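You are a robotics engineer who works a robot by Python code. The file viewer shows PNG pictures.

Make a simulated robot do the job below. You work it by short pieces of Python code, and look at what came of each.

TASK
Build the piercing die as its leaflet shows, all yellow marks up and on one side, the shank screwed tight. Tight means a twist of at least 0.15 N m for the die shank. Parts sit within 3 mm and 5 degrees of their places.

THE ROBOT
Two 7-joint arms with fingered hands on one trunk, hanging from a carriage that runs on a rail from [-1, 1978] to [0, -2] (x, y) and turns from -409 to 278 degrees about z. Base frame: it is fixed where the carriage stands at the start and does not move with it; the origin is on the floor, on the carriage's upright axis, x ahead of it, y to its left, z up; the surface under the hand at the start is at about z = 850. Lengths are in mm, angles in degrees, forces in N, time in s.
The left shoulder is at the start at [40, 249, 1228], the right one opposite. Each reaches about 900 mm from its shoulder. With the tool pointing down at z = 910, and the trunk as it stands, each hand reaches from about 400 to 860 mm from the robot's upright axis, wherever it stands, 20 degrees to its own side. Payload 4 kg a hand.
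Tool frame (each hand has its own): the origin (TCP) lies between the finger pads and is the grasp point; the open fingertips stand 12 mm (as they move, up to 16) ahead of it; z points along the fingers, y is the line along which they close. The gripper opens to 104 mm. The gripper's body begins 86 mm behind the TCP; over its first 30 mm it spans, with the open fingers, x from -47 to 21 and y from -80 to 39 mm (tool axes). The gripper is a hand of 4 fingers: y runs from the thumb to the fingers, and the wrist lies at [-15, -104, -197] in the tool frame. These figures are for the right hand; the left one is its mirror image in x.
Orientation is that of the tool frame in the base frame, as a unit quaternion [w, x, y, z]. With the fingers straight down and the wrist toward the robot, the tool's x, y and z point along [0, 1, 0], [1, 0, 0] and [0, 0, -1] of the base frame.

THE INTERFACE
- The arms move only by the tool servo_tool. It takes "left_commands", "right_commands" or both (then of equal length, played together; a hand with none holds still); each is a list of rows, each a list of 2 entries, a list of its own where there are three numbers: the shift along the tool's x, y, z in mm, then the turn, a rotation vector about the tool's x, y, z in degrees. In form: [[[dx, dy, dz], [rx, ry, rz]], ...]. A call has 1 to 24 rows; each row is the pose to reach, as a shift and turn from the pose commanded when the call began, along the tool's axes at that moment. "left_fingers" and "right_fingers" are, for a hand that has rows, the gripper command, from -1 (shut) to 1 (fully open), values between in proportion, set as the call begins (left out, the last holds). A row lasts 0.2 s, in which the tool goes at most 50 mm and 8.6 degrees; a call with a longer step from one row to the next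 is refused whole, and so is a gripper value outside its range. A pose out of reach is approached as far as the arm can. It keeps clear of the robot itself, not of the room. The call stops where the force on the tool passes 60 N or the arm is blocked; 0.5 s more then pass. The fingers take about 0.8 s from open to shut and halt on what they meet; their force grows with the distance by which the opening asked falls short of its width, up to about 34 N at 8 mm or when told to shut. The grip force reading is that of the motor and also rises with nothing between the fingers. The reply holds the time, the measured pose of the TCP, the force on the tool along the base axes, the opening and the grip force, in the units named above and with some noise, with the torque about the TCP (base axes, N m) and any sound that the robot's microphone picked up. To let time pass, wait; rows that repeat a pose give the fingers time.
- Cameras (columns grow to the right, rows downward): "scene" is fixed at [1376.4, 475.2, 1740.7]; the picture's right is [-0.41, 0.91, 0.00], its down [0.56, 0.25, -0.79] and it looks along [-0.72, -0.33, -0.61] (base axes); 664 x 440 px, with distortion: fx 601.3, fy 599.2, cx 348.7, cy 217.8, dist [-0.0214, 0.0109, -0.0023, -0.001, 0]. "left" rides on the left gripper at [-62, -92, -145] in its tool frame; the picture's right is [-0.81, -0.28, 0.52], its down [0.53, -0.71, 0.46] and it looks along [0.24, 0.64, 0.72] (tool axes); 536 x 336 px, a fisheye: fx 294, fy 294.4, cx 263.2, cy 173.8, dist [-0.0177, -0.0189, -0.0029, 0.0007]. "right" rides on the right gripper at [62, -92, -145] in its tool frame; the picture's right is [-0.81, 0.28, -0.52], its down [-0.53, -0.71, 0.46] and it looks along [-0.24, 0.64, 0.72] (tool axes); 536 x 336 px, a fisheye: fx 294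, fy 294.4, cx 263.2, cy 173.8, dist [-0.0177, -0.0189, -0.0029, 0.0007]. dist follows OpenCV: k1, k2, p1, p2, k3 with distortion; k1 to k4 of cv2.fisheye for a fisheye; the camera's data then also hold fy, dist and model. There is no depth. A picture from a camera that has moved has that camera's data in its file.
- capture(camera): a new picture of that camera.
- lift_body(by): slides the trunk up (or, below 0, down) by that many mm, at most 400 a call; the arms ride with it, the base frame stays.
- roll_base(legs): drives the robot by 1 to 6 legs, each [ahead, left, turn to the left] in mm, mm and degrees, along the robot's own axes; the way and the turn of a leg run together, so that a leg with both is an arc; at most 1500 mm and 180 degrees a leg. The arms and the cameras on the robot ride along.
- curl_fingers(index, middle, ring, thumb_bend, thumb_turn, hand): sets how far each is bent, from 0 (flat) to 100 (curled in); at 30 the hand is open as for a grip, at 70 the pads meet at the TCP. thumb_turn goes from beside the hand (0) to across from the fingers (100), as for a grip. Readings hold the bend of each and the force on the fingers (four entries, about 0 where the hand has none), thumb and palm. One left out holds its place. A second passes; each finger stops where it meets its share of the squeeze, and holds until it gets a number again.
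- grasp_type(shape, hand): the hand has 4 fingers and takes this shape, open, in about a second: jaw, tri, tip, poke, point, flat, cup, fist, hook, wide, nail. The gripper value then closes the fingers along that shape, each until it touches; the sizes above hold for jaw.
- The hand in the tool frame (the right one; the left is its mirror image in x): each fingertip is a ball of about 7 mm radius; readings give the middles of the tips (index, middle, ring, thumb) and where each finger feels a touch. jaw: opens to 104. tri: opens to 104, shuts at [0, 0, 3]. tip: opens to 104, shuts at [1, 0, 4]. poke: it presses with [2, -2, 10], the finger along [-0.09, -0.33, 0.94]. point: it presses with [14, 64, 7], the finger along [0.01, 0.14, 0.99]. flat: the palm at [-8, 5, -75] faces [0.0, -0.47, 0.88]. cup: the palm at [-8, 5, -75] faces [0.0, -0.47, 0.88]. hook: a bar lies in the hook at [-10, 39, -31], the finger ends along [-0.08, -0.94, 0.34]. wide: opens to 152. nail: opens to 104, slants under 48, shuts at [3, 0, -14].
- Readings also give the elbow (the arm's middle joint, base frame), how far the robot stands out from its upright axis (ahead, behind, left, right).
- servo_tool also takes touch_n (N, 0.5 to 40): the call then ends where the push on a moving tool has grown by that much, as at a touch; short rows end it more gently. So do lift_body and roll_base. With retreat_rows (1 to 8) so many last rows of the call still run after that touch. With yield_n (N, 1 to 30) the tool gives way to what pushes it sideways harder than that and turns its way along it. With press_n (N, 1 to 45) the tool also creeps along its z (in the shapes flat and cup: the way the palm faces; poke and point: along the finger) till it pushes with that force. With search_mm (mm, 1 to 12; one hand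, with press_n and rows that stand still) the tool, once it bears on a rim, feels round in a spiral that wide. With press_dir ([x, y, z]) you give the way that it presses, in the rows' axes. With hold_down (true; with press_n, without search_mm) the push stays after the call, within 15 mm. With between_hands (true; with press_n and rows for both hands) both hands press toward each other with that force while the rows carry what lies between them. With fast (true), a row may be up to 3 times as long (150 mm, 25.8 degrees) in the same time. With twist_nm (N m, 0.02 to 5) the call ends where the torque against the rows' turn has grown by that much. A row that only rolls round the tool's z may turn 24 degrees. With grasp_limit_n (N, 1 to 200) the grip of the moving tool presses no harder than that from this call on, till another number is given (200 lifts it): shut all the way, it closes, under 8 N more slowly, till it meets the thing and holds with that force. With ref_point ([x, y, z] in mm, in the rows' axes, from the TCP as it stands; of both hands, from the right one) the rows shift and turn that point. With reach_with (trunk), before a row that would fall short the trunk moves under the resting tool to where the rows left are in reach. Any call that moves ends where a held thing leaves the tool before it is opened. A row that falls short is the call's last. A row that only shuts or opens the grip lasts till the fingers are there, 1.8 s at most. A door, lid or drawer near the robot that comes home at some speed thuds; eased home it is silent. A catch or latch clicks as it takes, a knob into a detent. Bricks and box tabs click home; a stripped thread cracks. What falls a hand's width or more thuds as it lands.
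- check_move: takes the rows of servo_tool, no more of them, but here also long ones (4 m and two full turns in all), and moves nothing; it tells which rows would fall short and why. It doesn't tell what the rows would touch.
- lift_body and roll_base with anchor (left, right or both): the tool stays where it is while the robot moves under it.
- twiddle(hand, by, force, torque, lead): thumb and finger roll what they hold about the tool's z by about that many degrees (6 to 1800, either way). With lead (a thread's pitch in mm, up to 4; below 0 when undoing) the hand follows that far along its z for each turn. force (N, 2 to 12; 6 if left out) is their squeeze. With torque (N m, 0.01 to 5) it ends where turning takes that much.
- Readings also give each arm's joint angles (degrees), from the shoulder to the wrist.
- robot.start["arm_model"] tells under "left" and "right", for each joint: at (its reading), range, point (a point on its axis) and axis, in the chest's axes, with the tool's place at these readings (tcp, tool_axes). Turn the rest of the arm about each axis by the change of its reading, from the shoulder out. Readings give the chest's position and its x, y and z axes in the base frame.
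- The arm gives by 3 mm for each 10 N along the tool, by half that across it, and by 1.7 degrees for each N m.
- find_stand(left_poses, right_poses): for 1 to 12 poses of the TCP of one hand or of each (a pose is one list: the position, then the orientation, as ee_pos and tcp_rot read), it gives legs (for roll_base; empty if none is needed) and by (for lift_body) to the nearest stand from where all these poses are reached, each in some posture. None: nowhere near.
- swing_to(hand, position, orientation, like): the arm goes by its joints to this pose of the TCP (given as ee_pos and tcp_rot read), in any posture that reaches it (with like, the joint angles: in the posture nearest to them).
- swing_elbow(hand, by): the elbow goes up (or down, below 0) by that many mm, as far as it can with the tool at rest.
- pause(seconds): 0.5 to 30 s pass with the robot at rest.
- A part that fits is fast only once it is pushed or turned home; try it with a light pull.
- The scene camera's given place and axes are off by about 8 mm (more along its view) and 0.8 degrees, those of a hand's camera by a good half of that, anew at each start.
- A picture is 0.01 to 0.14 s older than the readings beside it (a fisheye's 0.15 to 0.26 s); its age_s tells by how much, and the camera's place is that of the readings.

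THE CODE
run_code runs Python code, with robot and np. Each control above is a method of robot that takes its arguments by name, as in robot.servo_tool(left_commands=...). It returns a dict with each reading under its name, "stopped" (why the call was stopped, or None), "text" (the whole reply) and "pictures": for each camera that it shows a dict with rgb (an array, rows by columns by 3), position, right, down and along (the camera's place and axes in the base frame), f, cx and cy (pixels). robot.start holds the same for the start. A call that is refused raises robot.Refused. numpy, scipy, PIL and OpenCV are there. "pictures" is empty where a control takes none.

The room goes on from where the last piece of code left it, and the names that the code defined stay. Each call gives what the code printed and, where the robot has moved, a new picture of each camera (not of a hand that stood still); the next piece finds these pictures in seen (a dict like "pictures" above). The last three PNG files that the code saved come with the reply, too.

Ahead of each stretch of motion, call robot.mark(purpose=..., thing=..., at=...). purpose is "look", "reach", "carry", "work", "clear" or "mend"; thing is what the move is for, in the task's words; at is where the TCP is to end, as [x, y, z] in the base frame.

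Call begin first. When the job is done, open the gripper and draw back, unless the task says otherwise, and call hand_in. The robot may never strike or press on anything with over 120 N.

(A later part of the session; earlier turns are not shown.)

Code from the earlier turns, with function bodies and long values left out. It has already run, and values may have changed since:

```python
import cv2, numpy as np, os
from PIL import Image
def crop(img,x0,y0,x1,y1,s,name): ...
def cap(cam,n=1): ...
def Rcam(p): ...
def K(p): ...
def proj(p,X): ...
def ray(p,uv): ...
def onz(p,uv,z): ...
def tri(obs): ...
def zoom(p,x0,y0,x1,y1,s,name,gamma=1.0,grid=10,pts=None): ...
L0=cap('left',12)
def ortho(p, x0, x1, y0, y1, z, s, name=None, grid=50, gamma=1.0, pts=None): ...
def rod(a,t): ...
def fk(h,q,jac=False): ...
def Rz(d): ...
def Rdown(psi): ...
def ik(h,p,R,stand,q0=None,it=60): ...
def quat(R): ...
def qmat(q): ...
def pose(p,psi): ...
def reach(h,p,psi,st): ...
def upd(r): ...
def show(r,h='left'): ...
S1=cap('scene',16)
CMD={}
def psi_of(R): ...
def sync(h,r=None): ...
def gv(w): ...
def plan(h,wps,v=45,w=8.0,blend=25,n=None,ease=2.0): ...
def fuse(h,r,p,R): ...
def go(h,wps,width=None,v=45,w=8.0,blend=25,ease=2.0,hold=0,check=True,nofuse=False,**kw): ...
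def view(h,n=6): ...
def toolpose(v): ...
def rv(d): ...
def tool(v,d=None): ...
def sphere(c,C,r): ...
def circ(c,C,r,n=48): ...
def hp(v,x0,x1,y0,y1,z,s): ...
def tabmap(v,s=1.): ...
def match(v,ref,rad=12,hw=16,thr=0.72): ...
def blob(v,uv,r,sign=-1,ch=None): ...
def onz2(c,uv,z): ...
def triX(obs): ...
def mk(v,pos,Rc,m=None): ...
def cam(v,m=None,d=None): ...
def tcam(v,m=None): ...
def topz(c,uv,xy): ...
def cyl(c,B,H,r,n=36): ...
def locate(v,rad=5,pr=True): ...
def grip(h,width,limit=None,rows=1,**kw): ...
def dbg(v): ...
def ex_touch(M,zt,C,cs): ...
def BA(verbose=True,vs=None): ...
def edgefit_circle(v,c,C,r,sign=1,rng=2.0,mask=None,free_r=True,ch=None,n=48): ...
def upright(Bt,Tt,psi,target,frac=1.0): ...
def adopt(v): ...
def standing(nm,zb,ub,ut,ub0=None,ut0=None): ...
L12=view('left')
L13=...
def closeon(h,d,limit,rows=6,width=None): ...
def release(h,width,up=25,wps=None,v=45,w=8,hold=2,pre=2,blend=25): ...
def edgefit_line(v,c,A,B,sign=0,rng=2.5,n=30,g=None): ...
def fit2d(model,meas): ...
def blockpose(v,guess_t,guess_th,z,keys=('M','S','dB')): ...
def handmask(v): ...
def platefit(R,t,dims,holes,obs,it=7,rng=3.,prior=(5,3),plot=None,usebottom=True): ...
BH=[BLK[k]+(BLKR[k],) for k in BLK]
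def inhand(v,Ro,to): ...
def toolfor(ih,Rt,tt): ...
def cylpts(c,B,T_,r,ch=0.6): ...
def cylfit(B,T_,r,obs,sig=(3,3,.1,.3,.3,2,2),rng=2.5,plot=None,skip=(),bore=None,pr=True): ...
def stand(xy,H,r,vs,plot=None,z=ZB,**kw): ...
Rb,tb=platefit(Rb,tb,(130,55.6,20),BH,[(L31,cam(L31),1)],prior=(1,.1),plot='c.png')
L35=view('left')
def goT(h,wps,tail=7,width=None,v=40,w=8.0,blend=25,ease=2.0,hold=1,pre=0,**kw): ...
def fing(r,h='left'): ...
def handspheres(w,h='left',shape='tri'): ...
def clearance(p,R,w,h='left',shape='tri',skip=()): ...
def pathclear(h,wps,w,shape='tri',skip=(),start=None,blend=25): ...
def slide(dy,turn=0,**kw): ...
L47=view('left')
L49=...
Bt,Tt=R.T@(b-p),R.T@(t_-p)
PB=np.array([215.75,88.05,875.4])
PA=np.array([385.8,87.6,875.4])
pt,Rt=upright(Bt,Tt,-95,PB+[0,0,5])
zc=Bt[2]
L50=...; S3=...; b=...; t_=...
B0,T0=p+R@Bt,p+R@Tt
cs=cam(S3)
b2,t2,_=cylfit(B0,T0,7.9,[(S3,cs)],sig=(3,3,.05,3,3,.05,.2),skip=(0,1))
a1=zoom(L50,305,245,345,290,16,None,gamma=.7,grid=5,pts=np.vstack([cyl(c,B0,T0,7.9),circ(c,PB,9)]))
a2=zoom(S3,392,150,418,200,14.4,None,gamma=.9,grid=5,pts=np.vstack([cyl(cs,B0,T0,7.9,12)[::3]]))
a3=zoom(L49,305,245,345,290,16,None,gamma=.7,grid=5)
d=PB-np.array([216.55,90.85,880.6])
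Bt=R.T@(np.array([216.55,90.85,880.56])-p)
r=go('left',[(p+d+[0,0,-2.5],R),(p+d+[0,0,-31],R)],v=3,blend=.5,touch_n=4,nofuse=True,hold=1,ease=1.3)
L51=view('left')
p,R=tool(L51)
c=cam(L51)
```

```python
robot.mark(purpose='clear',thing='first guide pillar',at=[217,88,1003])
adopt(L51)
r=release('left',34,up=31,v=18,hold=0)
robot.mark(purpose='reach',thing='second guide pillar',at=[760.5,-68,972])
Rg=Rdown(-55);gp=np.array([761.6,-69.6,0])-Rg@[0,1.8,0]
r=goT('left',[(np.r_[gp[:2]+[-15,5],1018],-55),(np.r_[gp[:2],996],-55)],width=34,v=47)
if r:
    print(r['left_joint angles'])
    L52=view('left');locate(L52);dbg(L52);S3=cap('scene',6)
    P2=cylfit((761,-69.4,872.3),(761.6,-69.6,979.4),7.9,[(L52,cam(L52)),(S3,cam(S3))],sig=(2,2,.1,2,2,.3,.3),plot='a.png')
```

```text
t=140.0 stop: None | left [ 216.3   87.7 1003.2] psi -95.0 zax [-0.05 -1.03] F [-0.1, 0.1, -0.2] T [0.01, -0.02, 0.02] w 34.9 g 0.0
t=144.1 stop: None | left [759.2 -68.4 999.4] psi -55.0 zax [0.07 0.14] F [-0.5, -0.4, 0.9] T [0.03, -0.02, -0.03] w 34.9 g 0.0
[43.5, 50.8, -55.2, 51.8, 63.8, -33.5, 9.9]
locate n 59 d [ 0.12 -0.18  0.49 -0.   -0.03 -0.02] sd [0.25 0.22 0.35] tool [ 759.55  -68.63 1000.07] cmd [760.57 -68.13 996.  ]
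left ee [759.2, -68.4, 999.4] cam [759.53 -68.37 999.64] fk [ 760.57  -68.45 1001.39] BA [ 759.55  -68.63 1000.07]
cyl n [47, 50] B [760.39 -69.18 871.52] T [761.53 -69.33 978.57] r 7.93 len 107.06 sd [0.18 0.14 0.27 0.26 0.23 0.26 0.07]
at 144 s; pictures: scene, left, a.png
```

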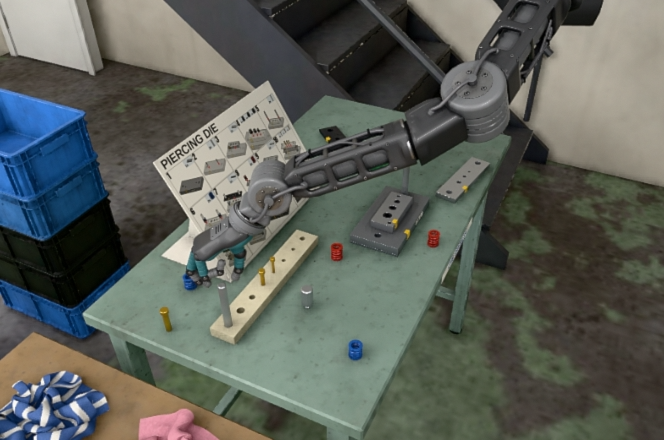

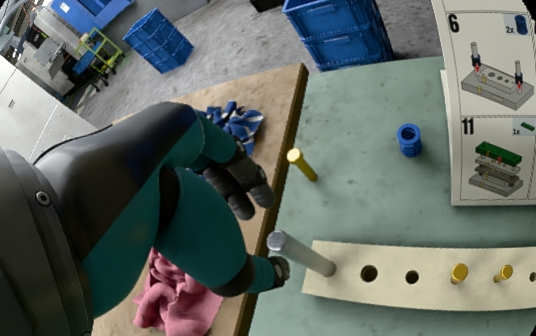

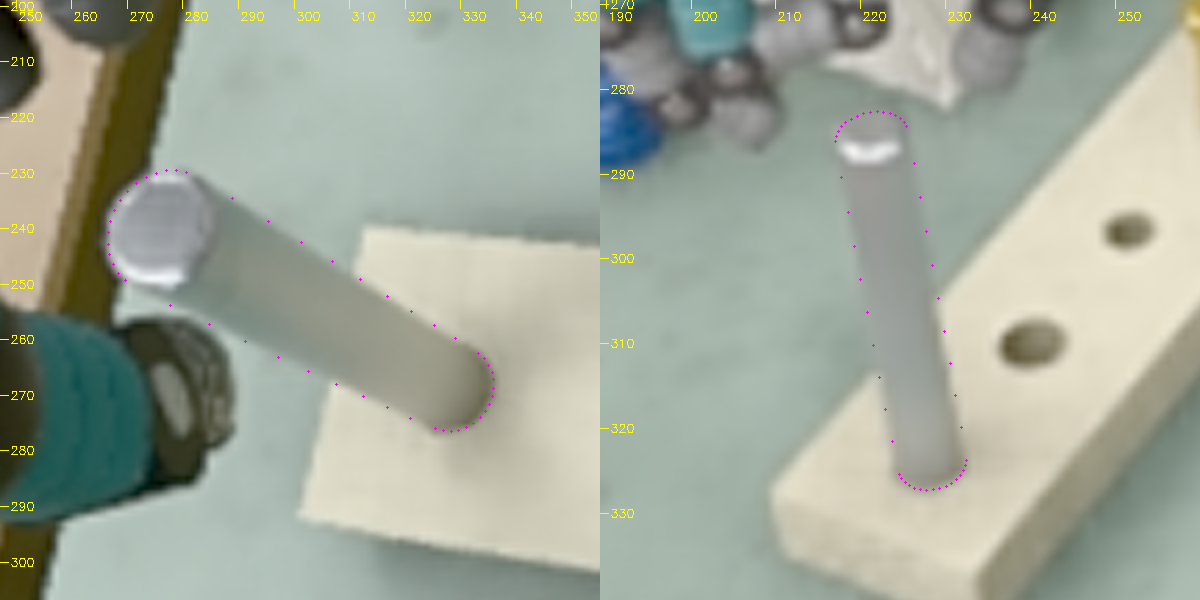

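```python
adopt(L52);CMD['left']['p']+=[.3,0,-.5]
gp=P2[1]-Rg@[0,1.8,0];gp[2]=972
r=go('left',[(gp,Rg)],v=11,nofuse=True,width=26)
r=grip('left',None,limit=12);fing(r)
ff=r['left_finger forces']
L53=view('left');locate(L53);p,R=tool(L53)
if ff[4]>2 and ff[0]+ff[1]>2:
    robot.mark(purpose='carry',thing='second guide pillar',at=[386,89,973])
    zt_=p[2]-979.3;zc=zt_+125.3
    Bt=np.array([-.3,0,zc]);Tt=np.array([-.1,2,zt_])
    adopt(L53)
    pt,Rt=upright(Bt,Tt,-90,PA+[0,0,6])
    r=goT('left',[(p+[0,0,75],Rg),(np.r_[520,10,925+zc],-78),(np.r_[pt[:2]+[10,-2],915+zc],Rt),(pt,Rt)],v=34,blend=22,ease=3)
    if r:
        fing(r);print(r['left_joint angles'])
        L54=view('left');locate(L54);dbg(L54);S3=cap('scene',8);p,R=tool(L54)
        b,t_,rr=cylfit(p+R@Bt,p+R@Tt,7.9,[(L54,cam(L54)),(S3,cam(S3))],sig=(4,4,.1,4,4,.1,.2),plot='b.png',skip=(0,),rng=4)
        b1,t1,rr=cylfit(b,t_,7.9,[(L54,cam(L54))],sig=(4,4,.05,4,4,.05,.1),rng=2)
        c=cam(L54);zoom(L54,300,240,350,290,16,'a.png',gamma=.7,grid=5,pts=np.vstack([cyl(c,b1,t1,7.9),circ(c,PA,9)]))
```

```text
t=145.5 stop: None | left [759.4 -66.4 972.5] psi -55.0 zax [0.07 0.14] F [0.8, -0.5, 0.8] T [-0.01, 0.0, 0.0] w 25.2 g 0.1
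t=147.0 stop: None | left [759.2 -66.6 972.4] psi -55.0 zax [0.07 0.14] F [0.6, 0.1, -0.1] T [0.0, 0.02, -0.01] w 8.7 g 12.1
  tips [[-8.4, 10.9, 3.6], [9.5, 9.9, 3.6], [25.3, -7.9, -60.9], [0.1, -12.4, 2.8]] ff [5.6, 4.9, 0.0, 0.0, 9.8, 0.0]
  tips [[-8.4, 10.9, 3.6], [9.5, 9.9, 3.6], [25.3, -7.9, -60.9], [0.1, -12.4, 2.8]] touch [[-4.7, 6.6, 4.0], [6.3, 7.1, 3.9], None, [-0.1, -6.8, 1.8]] ff [5.6, 4.9, 0.0, 0.0, 9.8, 0.0]
locate n 57 d [ 0.12  0.21 -0.05  0.02 -0.01  0.01] sd [0.23 0.2  0.29] tool [760.11 -67.51 972.6 ] cmd [760.49 -67.86 972.  ]
t=151.5 stop: None | left [387.7  89.7 999.9] psi -90.1 zax [-0.   -0.92] F [-0.5, -0.5, -1.5] T [0.0, 0.0, 0.0] w 6.8 g 12.4
  tips [[-8.4, 10.6, 4.4], [7.5, 10.7, 4.0], [24.4, -4.2, -66.6], [0.7, -11.6, 3.1]] touch [[-5.4, 7.3, 4.1], [5.8, 6.6, 5.5], None, [-0.2, -6.6, 3.7]] ff [8.2, 9.5, 0.0, 0.0, 10.1, 0.0]
[8.8, 79.4, -61.1, 127.1, 6.3, -31.7, 60.0]
locate n 92 d [ 0.12  0.2  -0.22 -0.02  0.04  0.04] sd [0.17 0.18 0.16] tool [386.98  90.26 999.91] cmd [385.91  89.49 999.98]
left ee [387.7, 89.7, 999.9] cam [ 386.01   90.38 1000.38] fk [386.8   89.81 999.27] BA [386.98  90.26 999.91]
cyl n [27, 34] B [385.55  90.51 881.31] T [ 387.69   89.48 1006.59] r 7.73 len 125.30 sd [0.34 0.38 0.1  0.45 0.51 0.1  0.12]
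cyl n [42] B [384.39  91.2  881.31] T [ 388.01   89.74 1006.55] r 7.89 len 125.30 sd [0.18 0.21 0.05 0.32 0.33 0.05 0.08]
at 152 s; pictures: scene, left, b.png, a.png
```

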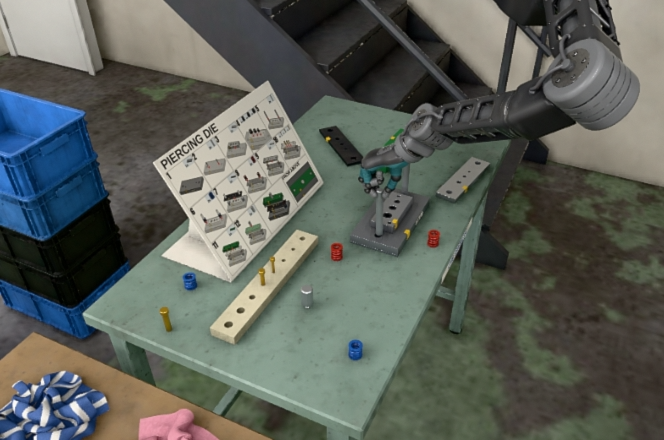

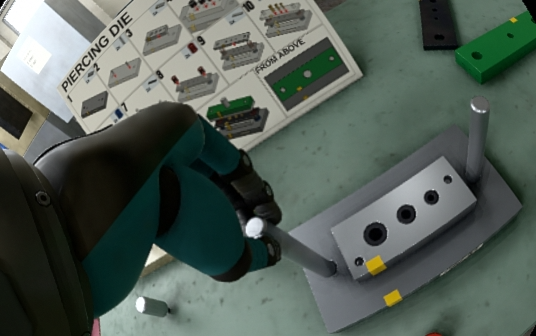

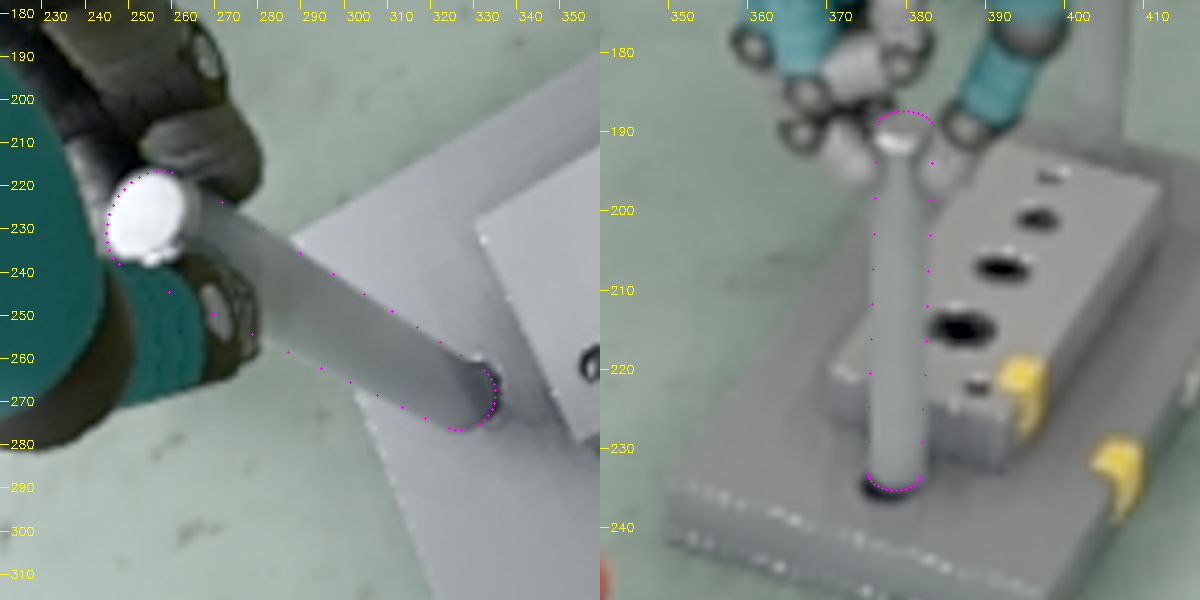

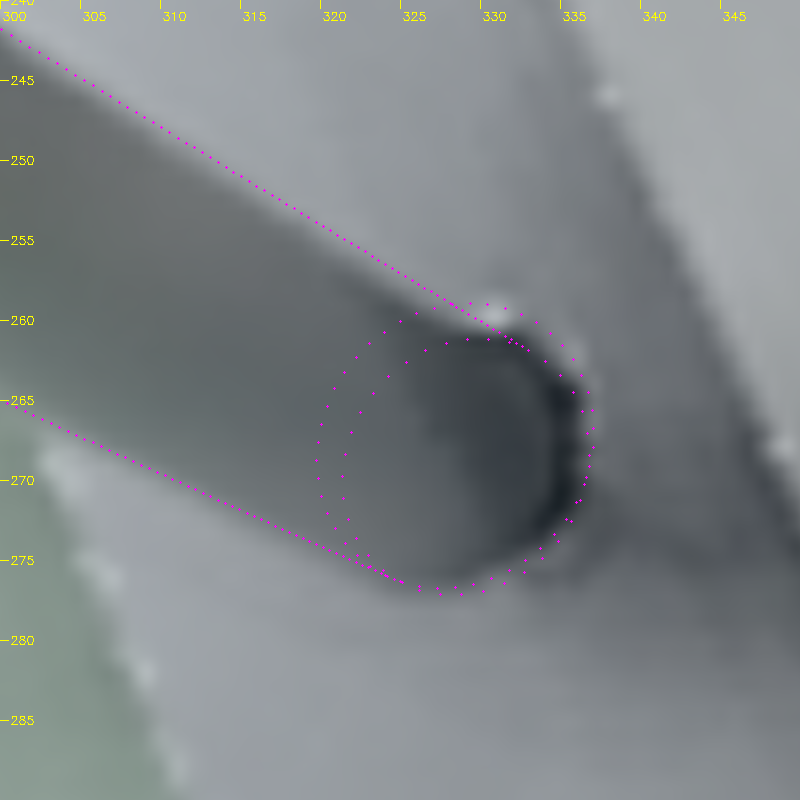

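```python
adopt(L54);bb=np.array([385.7,89.7,881.3]);d=PA-bb;d[2]=0
Bt=R.T@(bb-p);Tt=R.T@(t_-p)
r=go('left',[(p+d+[0,0,-3],R),(p+d+[0,0,-31],R)],v=3,blend=.5,touch_n=4,nofuse=True,hold=1,ease=1.3)
fing(r)
L55=view('left');locate(L55);p,R=tool(L55);print(p+R@Bt)
c=cam(L55);zoom(L55,295,235,345,290,16,'a.png',gamma=.7,grid=5,pts=np.vstack([cyl(c,p+R@Bt,p+R@Tt,7.9),circ(c,PA,9)]));
```

```text
t=153.1 stop: stopped in row 6 (left hand): the force on the tool changed by as much as was asked; the commanded pose now lies on the row's line, as far along as the tool got | left [387.9  86.5 991.9] psi -90.1 zax [-0.   -1.03] F [-0.2, 0.5, -0.1] T [-0.03, 0.0, 0.02] w 9.0 g 12.2
  tips [[-8.4, 10.6, 4.4], [8.8, 10.5, 3.3], [24.4, -4.2, -66.6], [0.2, -12.0, 1.7]] touch [[-6.0, 7.2, 4.7], [6.6, 7.1, 5.2], None, [-0.4, -6.3, 1.1]] ff [8.0, 8.0, 0.0, 0.0, 10.5, 0.0]
locate n 88 d [-1.2   1.54 -0.33  0.02  0.06  0.03] sd [0.21 0.19 0.18] tool [386.15  87.75 992.37] cmd [387.9  86.5 991.9]
[384.75  87.07 873.76]
at 153 s; pictures: scene, left, a.png
```

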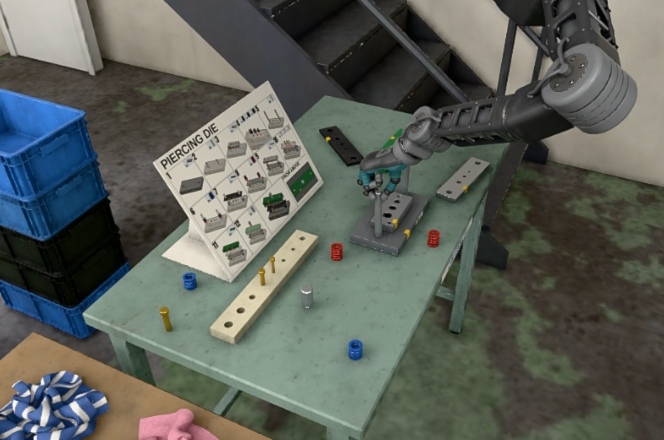

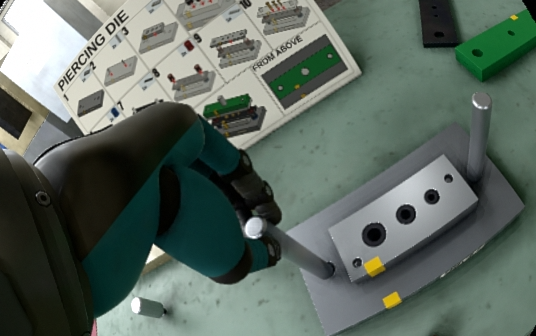

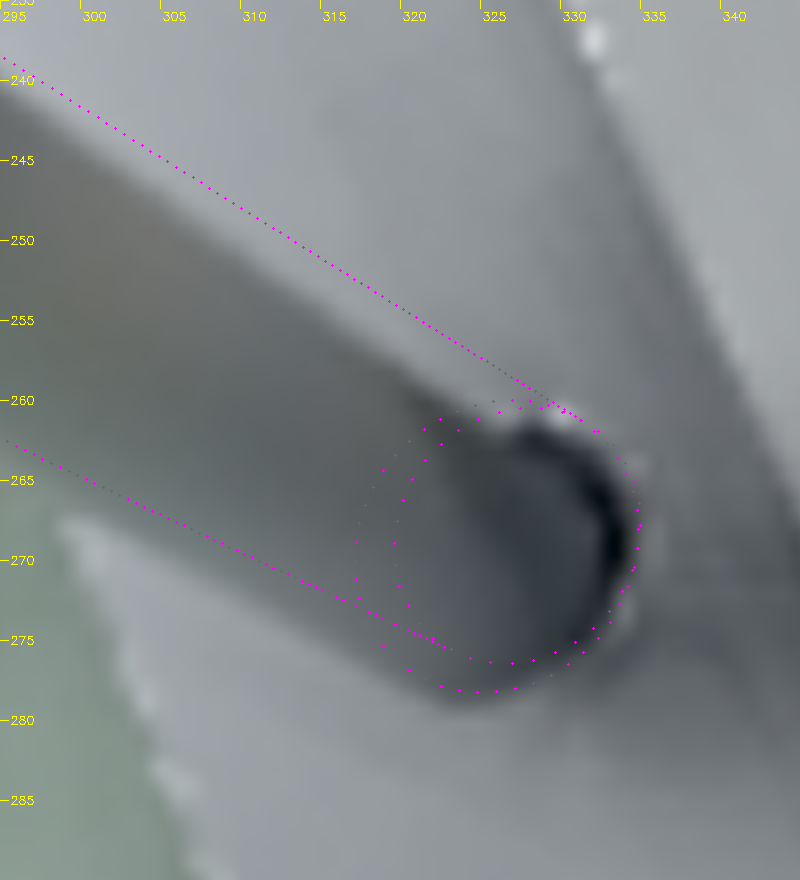

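```python
bb=onz(c,(324.7,270.8),875.8);print(bb)
b1,t1,rr=cylfit(bb,p+R@Tt+[0,0,1.5],7.9,[(L55,c)],sig=(1,1,.05,2,2,.05,.1),rng=1.3,skip=(0,))
d=PA-(bb+b1)/2;d[2]=0;print(d)
adopt(L55);Bt=R.T@(bb-p);Tt=R.T@(t1-p)
r=go('left',[(p+d*.5+[0,0,1.2],R),(p+d+[0,0,.8],R),(p+d+[0,0,-24],R)],v=2.5,blend=.5,touch_n=4,nofuse=True,hold=1,ease=1.3)
fing(r)
L56=view('left');locate(L56);p,R=tool(L56);print(p+R@Bt)
c=cam(L56);zoom(L56,295,235,345,290,16,'a.png',gamma=.7,grid=5,pts=np.vstack([cyl(c,p+R@Bt,p+R@Tt,7.9),circ(c,PA,9)]));
```

```text
[387.48  88.69 875.8 ]
cyl n [24] B [387.14  88.82 875.8 ] T [ 386.61   88.04 1000.56] r 7.94 len 124.76 sd [0.52 0.75 0.05 0.63 0.83 0.05 0.08]
[-1.51 -1.16  0.  ]
t=154.6 stop: stopped in row 5 (left hand): the force on the tool changed by as much as was asked; the commanded pose now lies on the row's line, as far along as the tool got | left [385.3  86.1 991.3] psi -90.1 zax [-0.   -0.92] F [-0.1, -0.3, -1.3] T [0.0, 0.0, 0.02] w 9.0 g 12.1
  tips [[-8.4, 10.6, 4.4], [8.8, 10.5, 3.3], [24.4, -4.2, -66.6], [0.2, -12.0, 1.7]] touch [[-4.1, 7.2, 4.0], [6.1, 6.8, 3.7], None, [-0.1, -6.3, 2.0]] ff [7.8, 8.0, 0.0, 0.0, 10.8, 0.1]
locate n 88 d [ 0.4   0.33  0.57  0.    0.02 -0.  ] sd [0.21 0.18 0.18] tool [385.72  86.43 992.29] cmd [385.3  86.1 991.3]
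[387.17  87.43 875.72]
at 155 s; pictures: scene, a.png
```

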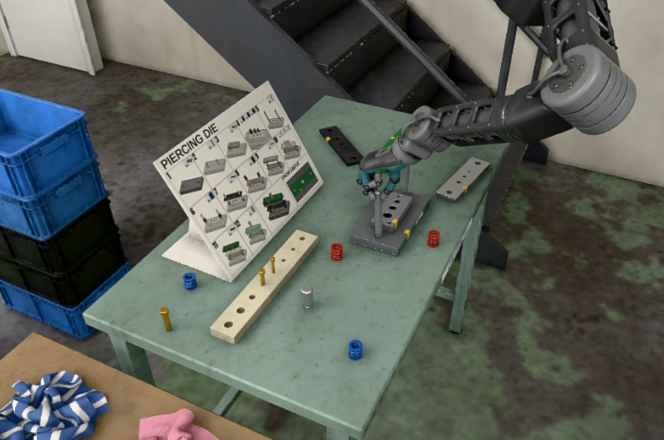

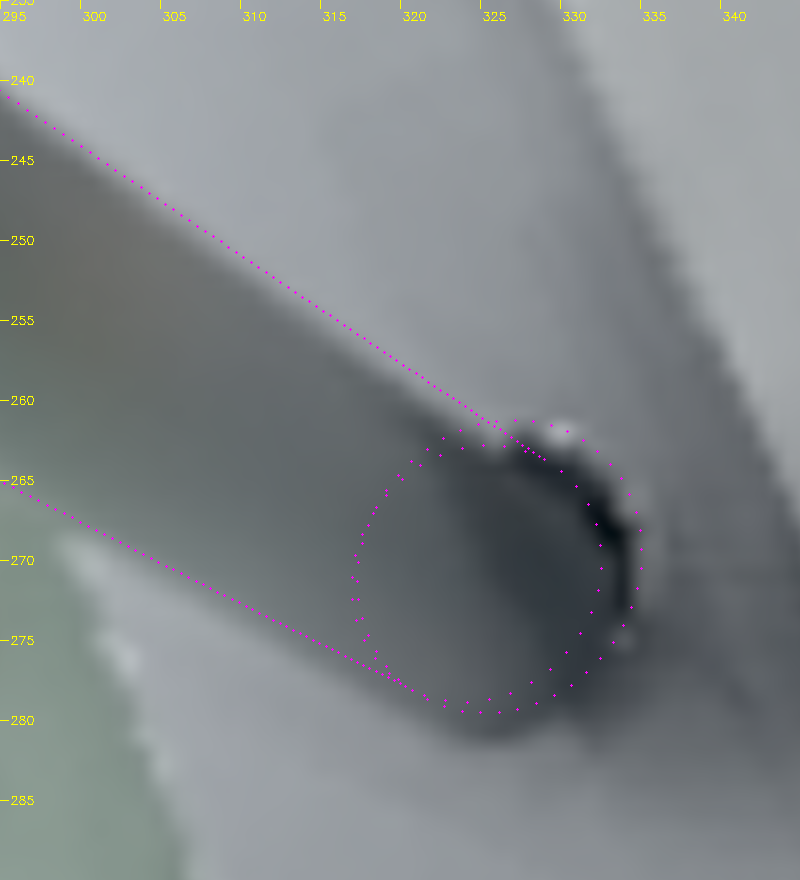

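```python
robot.mark(purpose='mend',thing='second guide pillar',at=[384,85,973])
adopt(L56)
r=go('left',[(p+[0,0,3.5],R),(p+[-1.6,-1.6,3.5],R)],v=2.5,blend=1,nofuse=True,hold=2,ease=1)
L57=view('left');locate(L57);p,R=tool(L57);S3=cap('scene',8);c=cam(L57);cs=cam(S3)
b1,t1,rr=cylfit(p+R@Bt+[.3,1.8,0],p+R@Tt,7.9,[(L57,c)],sig=(2,2,.05,2,2,.05,.1),rng=1.5,skip=(0,))
a1=zoom(L57,305,248,345,290,18,None,gamma=.7,grid=5,pts=np.vstack([cyl(c,b1,t1,7.9),circ(c,PA,9)]))
a2=zoom(S3,365,215,390,243,27,None,gamma=.8,grid=5,pts=np.vstack([cyl(cs,b1,t1,7.9,24)[::2]]))
Image.fromarray(np.hstack([a1[:756],a2[:756]])).save('a.png')
```

```text
t=156.1 stop: None | left [383.1  85.4 995.2] psi -90.1 zax [-0.   -0.92] F [-0.4, -0.8, -2.3] T [0.05, 0.0, 0.03] w 7.7 g 12.1
locate n 92 d [ 1.01  0.03  0.01 -0.    0.01  0.02] sd [0.21 0.18 0.17] tool [384.04  85.32 995.55] cmd [384.12  84.83 995.79]
cyl n [26] B [382.11  86.5  878.98] T [ 384.02   85.9  1003.75] r 7.85 len 124.79 sd [1.14 1.6  0.05 1.27 1.75 0.05 0.09]
at 156 s; pictures: scene, left, a.png
```

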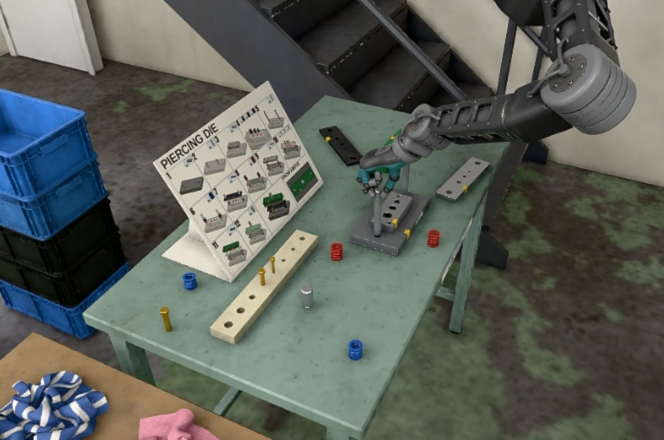

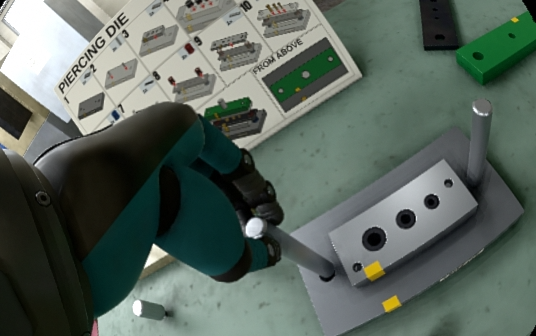

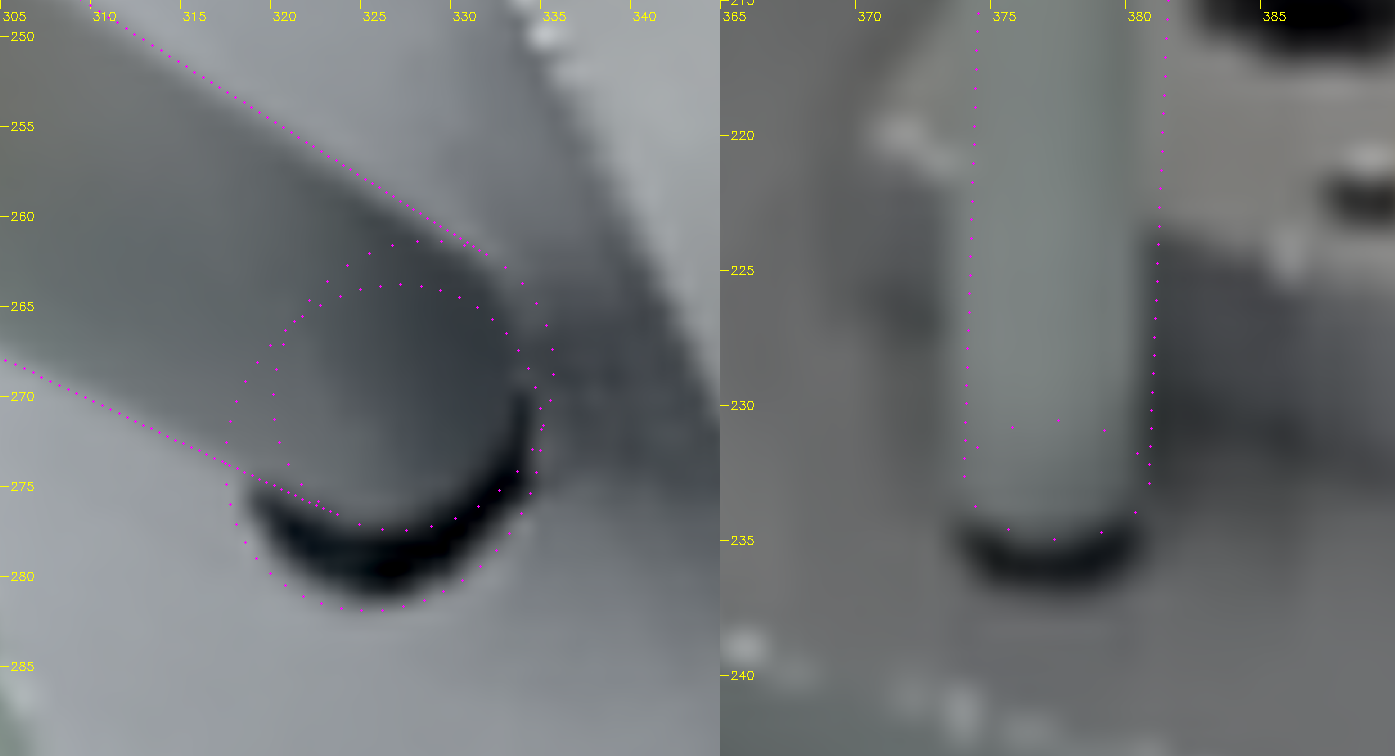

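```python
print(proj(c,PA),[proj(c,PA+e)-proj(c,PA) for e in np.eye(3)])
print(proj(cs,PA),[proj(cs,PA+e)-proj(cs,PA) for e in np.eye(3)])
for z in (876,877,879,881): print(z,onz(c,(326.2,268.7),z),onz(cs,(377.0,232.6),z))
print(tri([(c,(326.2,268.7)),(cs,(377.0,232.6))]))
print(edgefit_circle(L57,c,PA-[0,0,.4],8.5,mask=lambda t:(t>-10)&(t<130),free_r=False))
b1,t1,rr=cylfit(onz(c,(326.2,268.7),877),p+R@Tt,7.9,[(L57,c)],sig=(2,2,.05,2,2,.05,.1),rng=1.2)
zoom(L57,305,248,345,290,18,'a.png',gamma=.55,grid=5,pts=np.vstack([cyl(c,b1,t1,7.9),circ(c,PA,9)]));
```

```text
[326.19 272.82] [array([-0.9 ,  0.48]), array([0.38, 0.89]), array([-0.35, -0.18])]
[377.21 234.99] [array([-0.17,  0.25]), array([0.4 , 0.12]), array([ 0.02, -0.33])]
876 [384.04  84.02 876.  ] [378.65  84.04 876.  ]
877 [383.81  84.37 877.  ] [379.79  84.48 877.  ]
879 [383.34  85.08 879.  ] [382.07  85.37 879.  ]
881 [382.87  85.79 881.  ] [384.35  86.25 881.  ]
(array([383.09,  85.6 , 879.95]), [0.18, 0.07])
(array([385.76,  87.83, 875.  ]), 8.5, 0.06343322562631068)
cyl n [42] B [383.33  84.96 877.  ] T [ 383.99   86.01 1003.73] r 7.89 len 126.74 sd [0.21 0.24 0.05 0.33 0.33 0.05 0.07]
at 156 s; pictures: a.png
```

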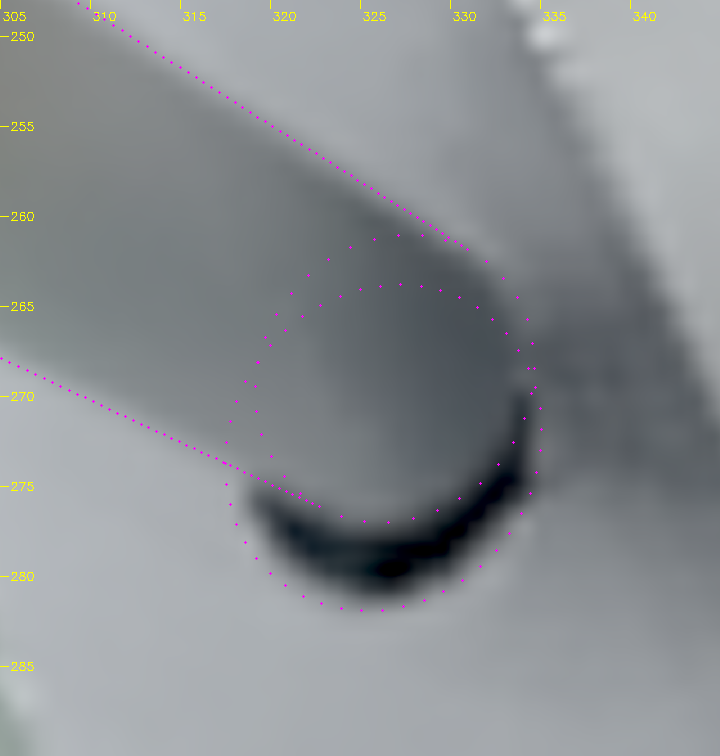

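```python
bb=np.array([383.2,85.3,879]);Bt=R.T@(bb-p);Tt=R.T@(t1-p)
adopt(L57);d=PA-bb;d[2]=-0.8
r=go('left',[(p+d,R)],v=2,nofuse=True,hold=2,ease=1)
L58=view('left');locate(L58);p,R=tool(L58);d=PA-(p+R@Bt);print(d);d[2]=0
if np.linalg.norm(d)<0.9:
    adopt(L58)
    r=go('left',[(p+d*.7+[0,0,-1],R),(p+d*.7+[0,0,-26],R)],v=2.6,blend=.5,touch_n=5,nofuse=True,hold=1,ease=3)
    fing(r);L58=view('left');locate(L58);p,R=tool(L58);print(p+R@Bt)
c=cam(L58);zoom(L58,295,235,345,290,16,'a.png',gamma=.7,grid=5,pts=np.vstack([cyl(c,p+R@Bt,p+R@Tt,7.9),circ(c,PA,9)]));
```

```text
t=157.2 stop: None | left [384.8  87.4 993.1] psi -90.1 zax [-0.   -0.92] F [-0.4, 0.7, -2.5] T [0.03, 0.0, 0.05] w 7.8 g 12.2
locate n 85 d [ 0.82 -0.04  0.52 -0.02  0.02  0.01] sd [0.21 0.19 0.18] tool [386.13  87.21 994.22] cmd [386.64  87.62 994.75]
[ 0.56  0.36 -2.27]
t=160.4 stop: stopped in row 13 (left hand): the force on the tool changed by as much as was asked; the commanded pose now lies on the row's line, as far along as the tool got | left [386.8  87.  973.5] psi -90.1 zax [-0.   -0.92] F [0.2, 0.8, -0.6] T [0.0, -0.01, 0.03] w 8.0 g 12.1
  tips [[-8.4, 8.4, 3.1], [8.8, 10.5, 3.3], [24.4, -4.2, -66.6], [0.7, -11.5, 2.7]] touch [[-5.8, 5.8, 3.5], [5.6, 7.0, 3.8], None, [0.2, -6.6, 3.1]] ff [8.1, 6.7, 0.0, 0.0, 10.4, 0.0]
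locate n 85 d [ 0.75  0.85  0.37 -0.01  0.03  0.06] sd [0.17 0.16 0.15] tool [387.13  87.99 974.16] cmd [386.8  87.  973.5]
[386.3   87.99 857.61]
at 160 s; pictures: scene, left, a.png
```

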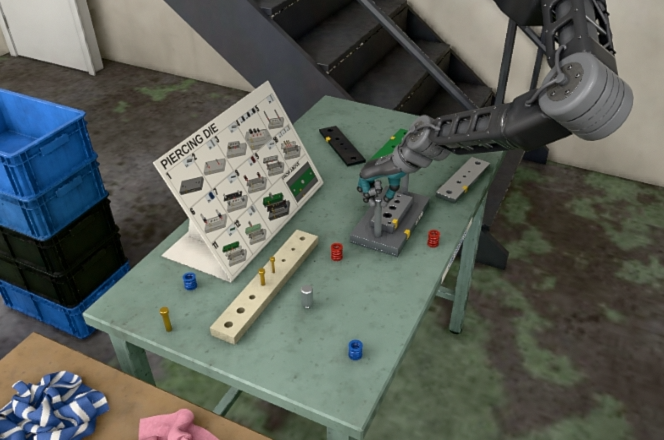

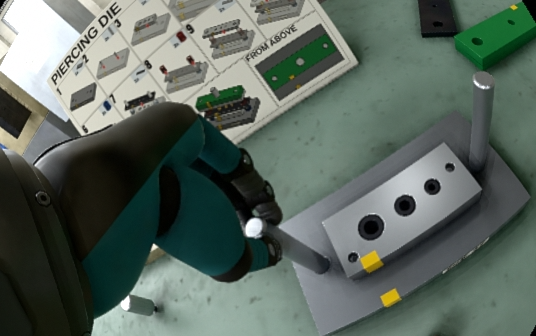

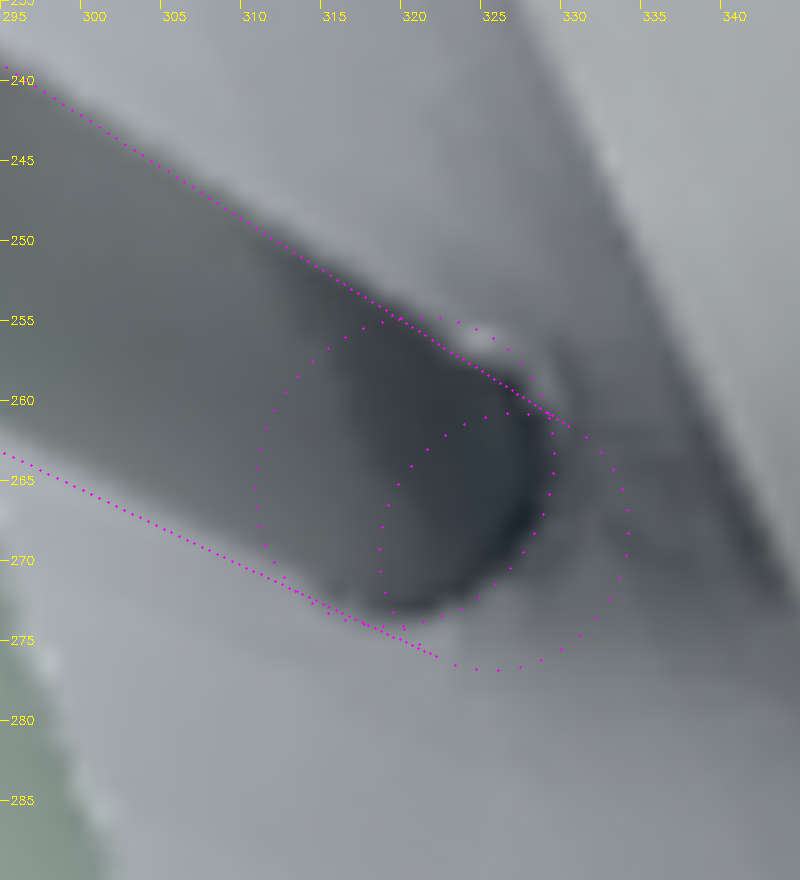

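```python
robot.mark(purpose='clear',thing='second guide pillar',at=[387,88,1005])
adopt(L58)
r=release('left',38,up=31,v=18,hold=1)
L59=view('left');locate(L59);S3=cap('scene',10)
def pillar(P,vs,plot=None,top=None):
    t0=np.r_[P[:2],980.] if top is None else top
    return cylfit(P,t0,7.9,[(v,cam(v)) for v in vs],sig=(.3,.3,.05,2,2,1,.1),skip=(0,),plot=plot,rng=2.5)
TA=pillar(PA,[L59,S3],'a.png')[1];TB=pillar(PB,[L59,L58,S3],'b.png')[1]
ims=[]
for v,X,hw in ((L47,(686,-219,865),22),(L52,(686,-219,865),22),(L0,(708,178,865),16),(L35,(338,208,868),36),(L12,(471,27,868),34)):
    u=np.round(proj(cam(v),X));ims.append(zoom(v,u[0]-hw,u[1]-hw,u[0]+hw,u[1]+hw,160/hw,None,gamma=.7,grid=10)[:319,:319])
Image.fromarray(np.hstack(ims)).save('c.png')
```

```text
t=163.0 stop: None | left [ 386.6   87.8 1004.5] psi -90.1 zax [-0.   -1.03] F [-0.5, 0.3, 0.3] T [0.0, -0.02, 0.02] w 39.3 g 0.2
locate n 86 d [ 0.01  1.12 -0.57  0.01 -0.02  0.01] sd [0.2  0.19 0.19] tool [ 387.17   88.14 1003.48] cmd [ 387.13   87.99 1005.16]
cyl n [34, 34] B [385.48  87.7  875.4 ] T [385.33  88.27 980.33] r 7.77 len 104.94 sd [0.22 0.24 0.05 0.3  0.35 0.28 0.08]
cyl n [33, 34, 18] B [215.44  88.38 875.4 ] T [214.97  88.21 979.82] r 7.95 len 104.42 sd [0.39 0.34 0.05 0.67 0.58 0.63 0.06]
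at 163 s; pictures: scene, left, a.png, b.png, c.png
```

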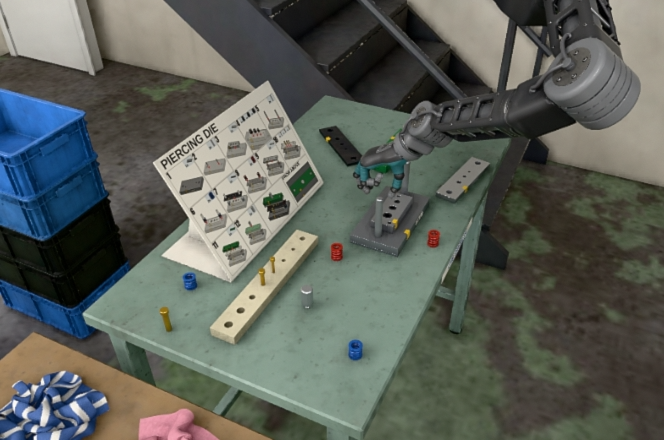

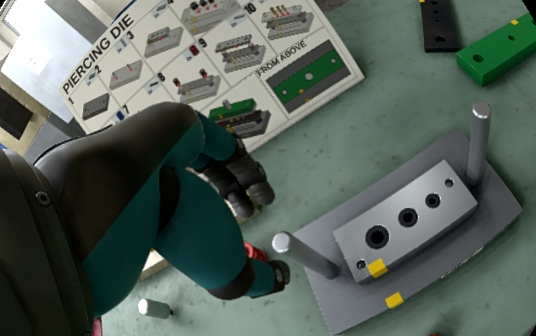

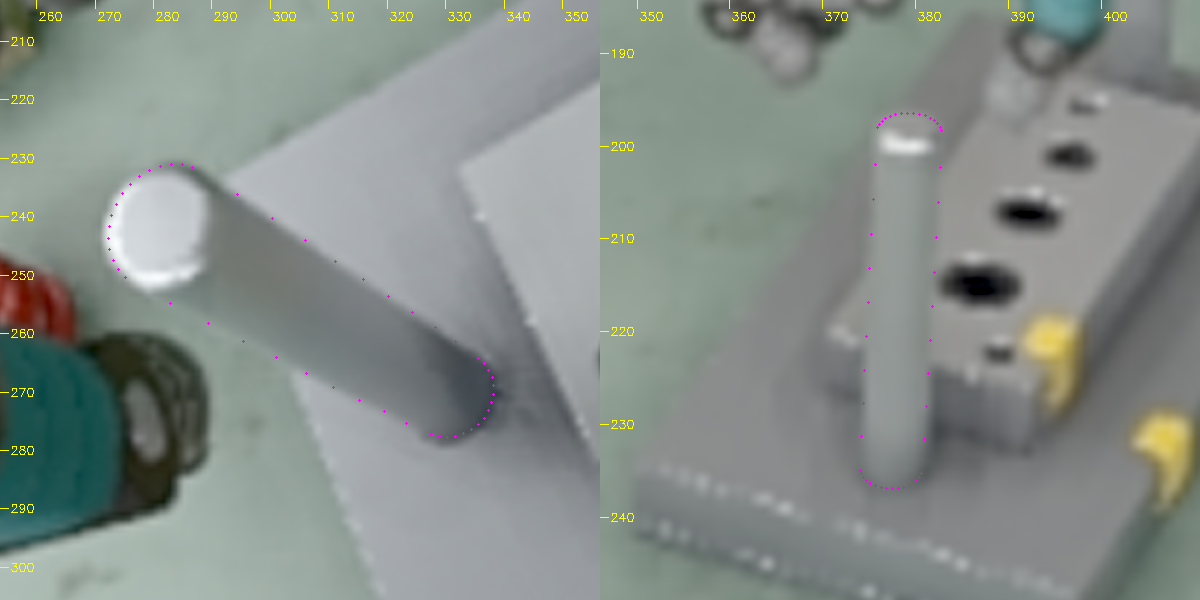

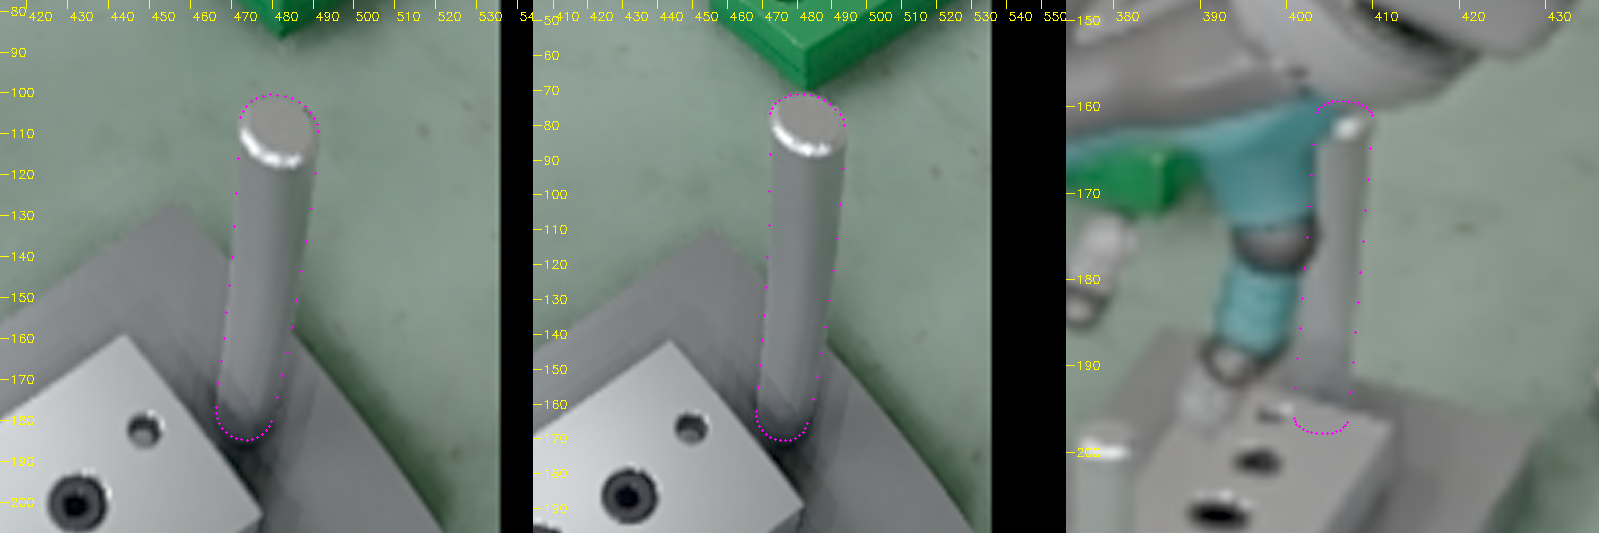

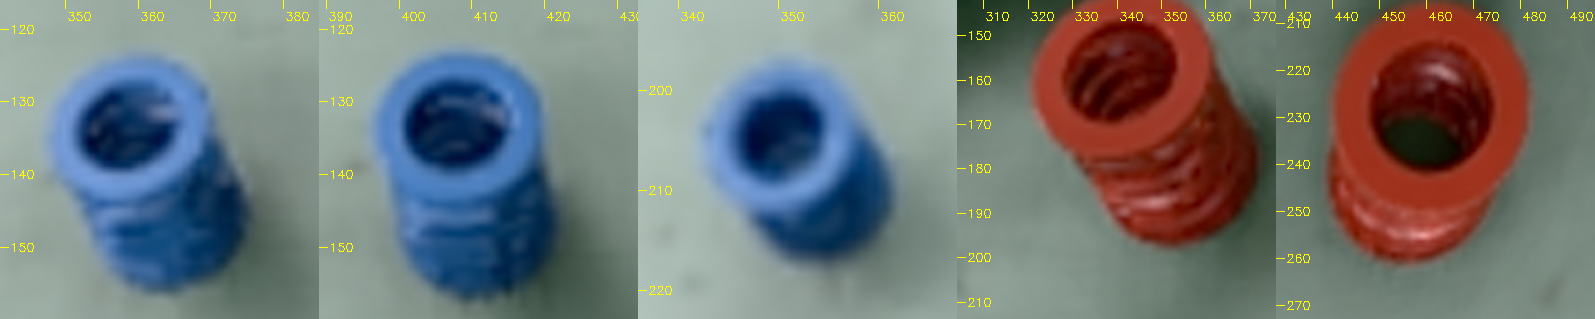

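```python
sg=(3,3,.1,.05,.05,3,2)
B2=stand((686,-219),28,14,[L47,L52,L0,S3],'a.png',sig=sg,bore=8.6)
g=onz(cam(L0),(350.3,204.8),878.5);print(g)
B1=stand(g[:2],28,14,[L0,S3],'b.png',sig=sg,bore=8.6)
g=onz(cam(L12),(461,228),886);print(g)
R1s=stand(g[:2],35,14,[L12,L13,L0,S3],'c.png',sig=sg,bore=8.6)
g=onz(cam(L35),(340.7,158),886);print(g)
R2s=stand(g[:2],35,14,[L35,S1],None,sig=sg,bore=8.6)
print(edgefit_circle(L12,cam(L12),R1s[1],8.6,ch=L12['rgbf'][...,0]),edgefit_circle(L52,cam(L52),B2[1],8.6,ch=L52['rgbf'][...,2]))
adopt(L59)
for psi in (-90,-70,-50):
    rows,_,_=plan('left',[((690,170,960),psi),((708,178,878),psi)]);print(psi,robot.check_move(left_commands=rows)['text'][:150])
```

```text
cyl n [74, 74, 71, 50] B [ 687.87 -216.82  849.68] T [ 687.9  -216.83  879.24] r 13.19 len 29.56 sd [0.07 0.15 0.28 0.06 0.05 0.28 0.07]
[705.67 177.86 878.5 ]
cyl n [74, 50] B [706.08 177.89 850.35] T [706.08 177.89 879.2 ] r 13.39 len 28.84 sd [0.14 0.1  0.21 0.05 0.05 0.37 0.1 ]
[470.95  23.96 886.  ]
cyl n [74, 74, 74, 50] B [469.74  23.42 850.44] T [469.73  23.39 882.62] r 13.62 len 32.18 sd [0.08 0.05 0.12 0.05 0.05 0.27 0.05]
[330.74 207.84 886.  ]
cyl n [73, 50] B [330.74 205.48 850.03] T [330.73 205.47 883.58] r 13.28 len 33.55 sd [0.06 0.15 0.32 0.05 0.05 0.33 0.07]
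(array([469.72,  23.49, 882.62]), np.float64(8.583370896293284), 0.11652773351877276) (array([ 688.03, -216.57,  879.24]), np.float64(8.70212051768471), 0.16587456622849275)
-90 every row is in reach
left fingertips at the last pose, as now bent (base frame): [[699.0, 151.0, 875.0], [716.0, 151.0, 875.0], [733.0, 184.0, 934.0]
-70 every row is in reach
left fingertips at the last pose, as now bent (base frame): [[708.0, 150.0, 875.0], [724.0, 156.0, 875.0], [729.0, 192.0, 934.0]
-50 every row is in reach
left fingertips at the last pose, as now bent (base frame): [[717.0, 152.0, 875.0], [730.0, 162.0, 875.0], [722.0, 199.0, 934.0]
at 163 s; pictures: scene, a.png, b.png, c.png
```

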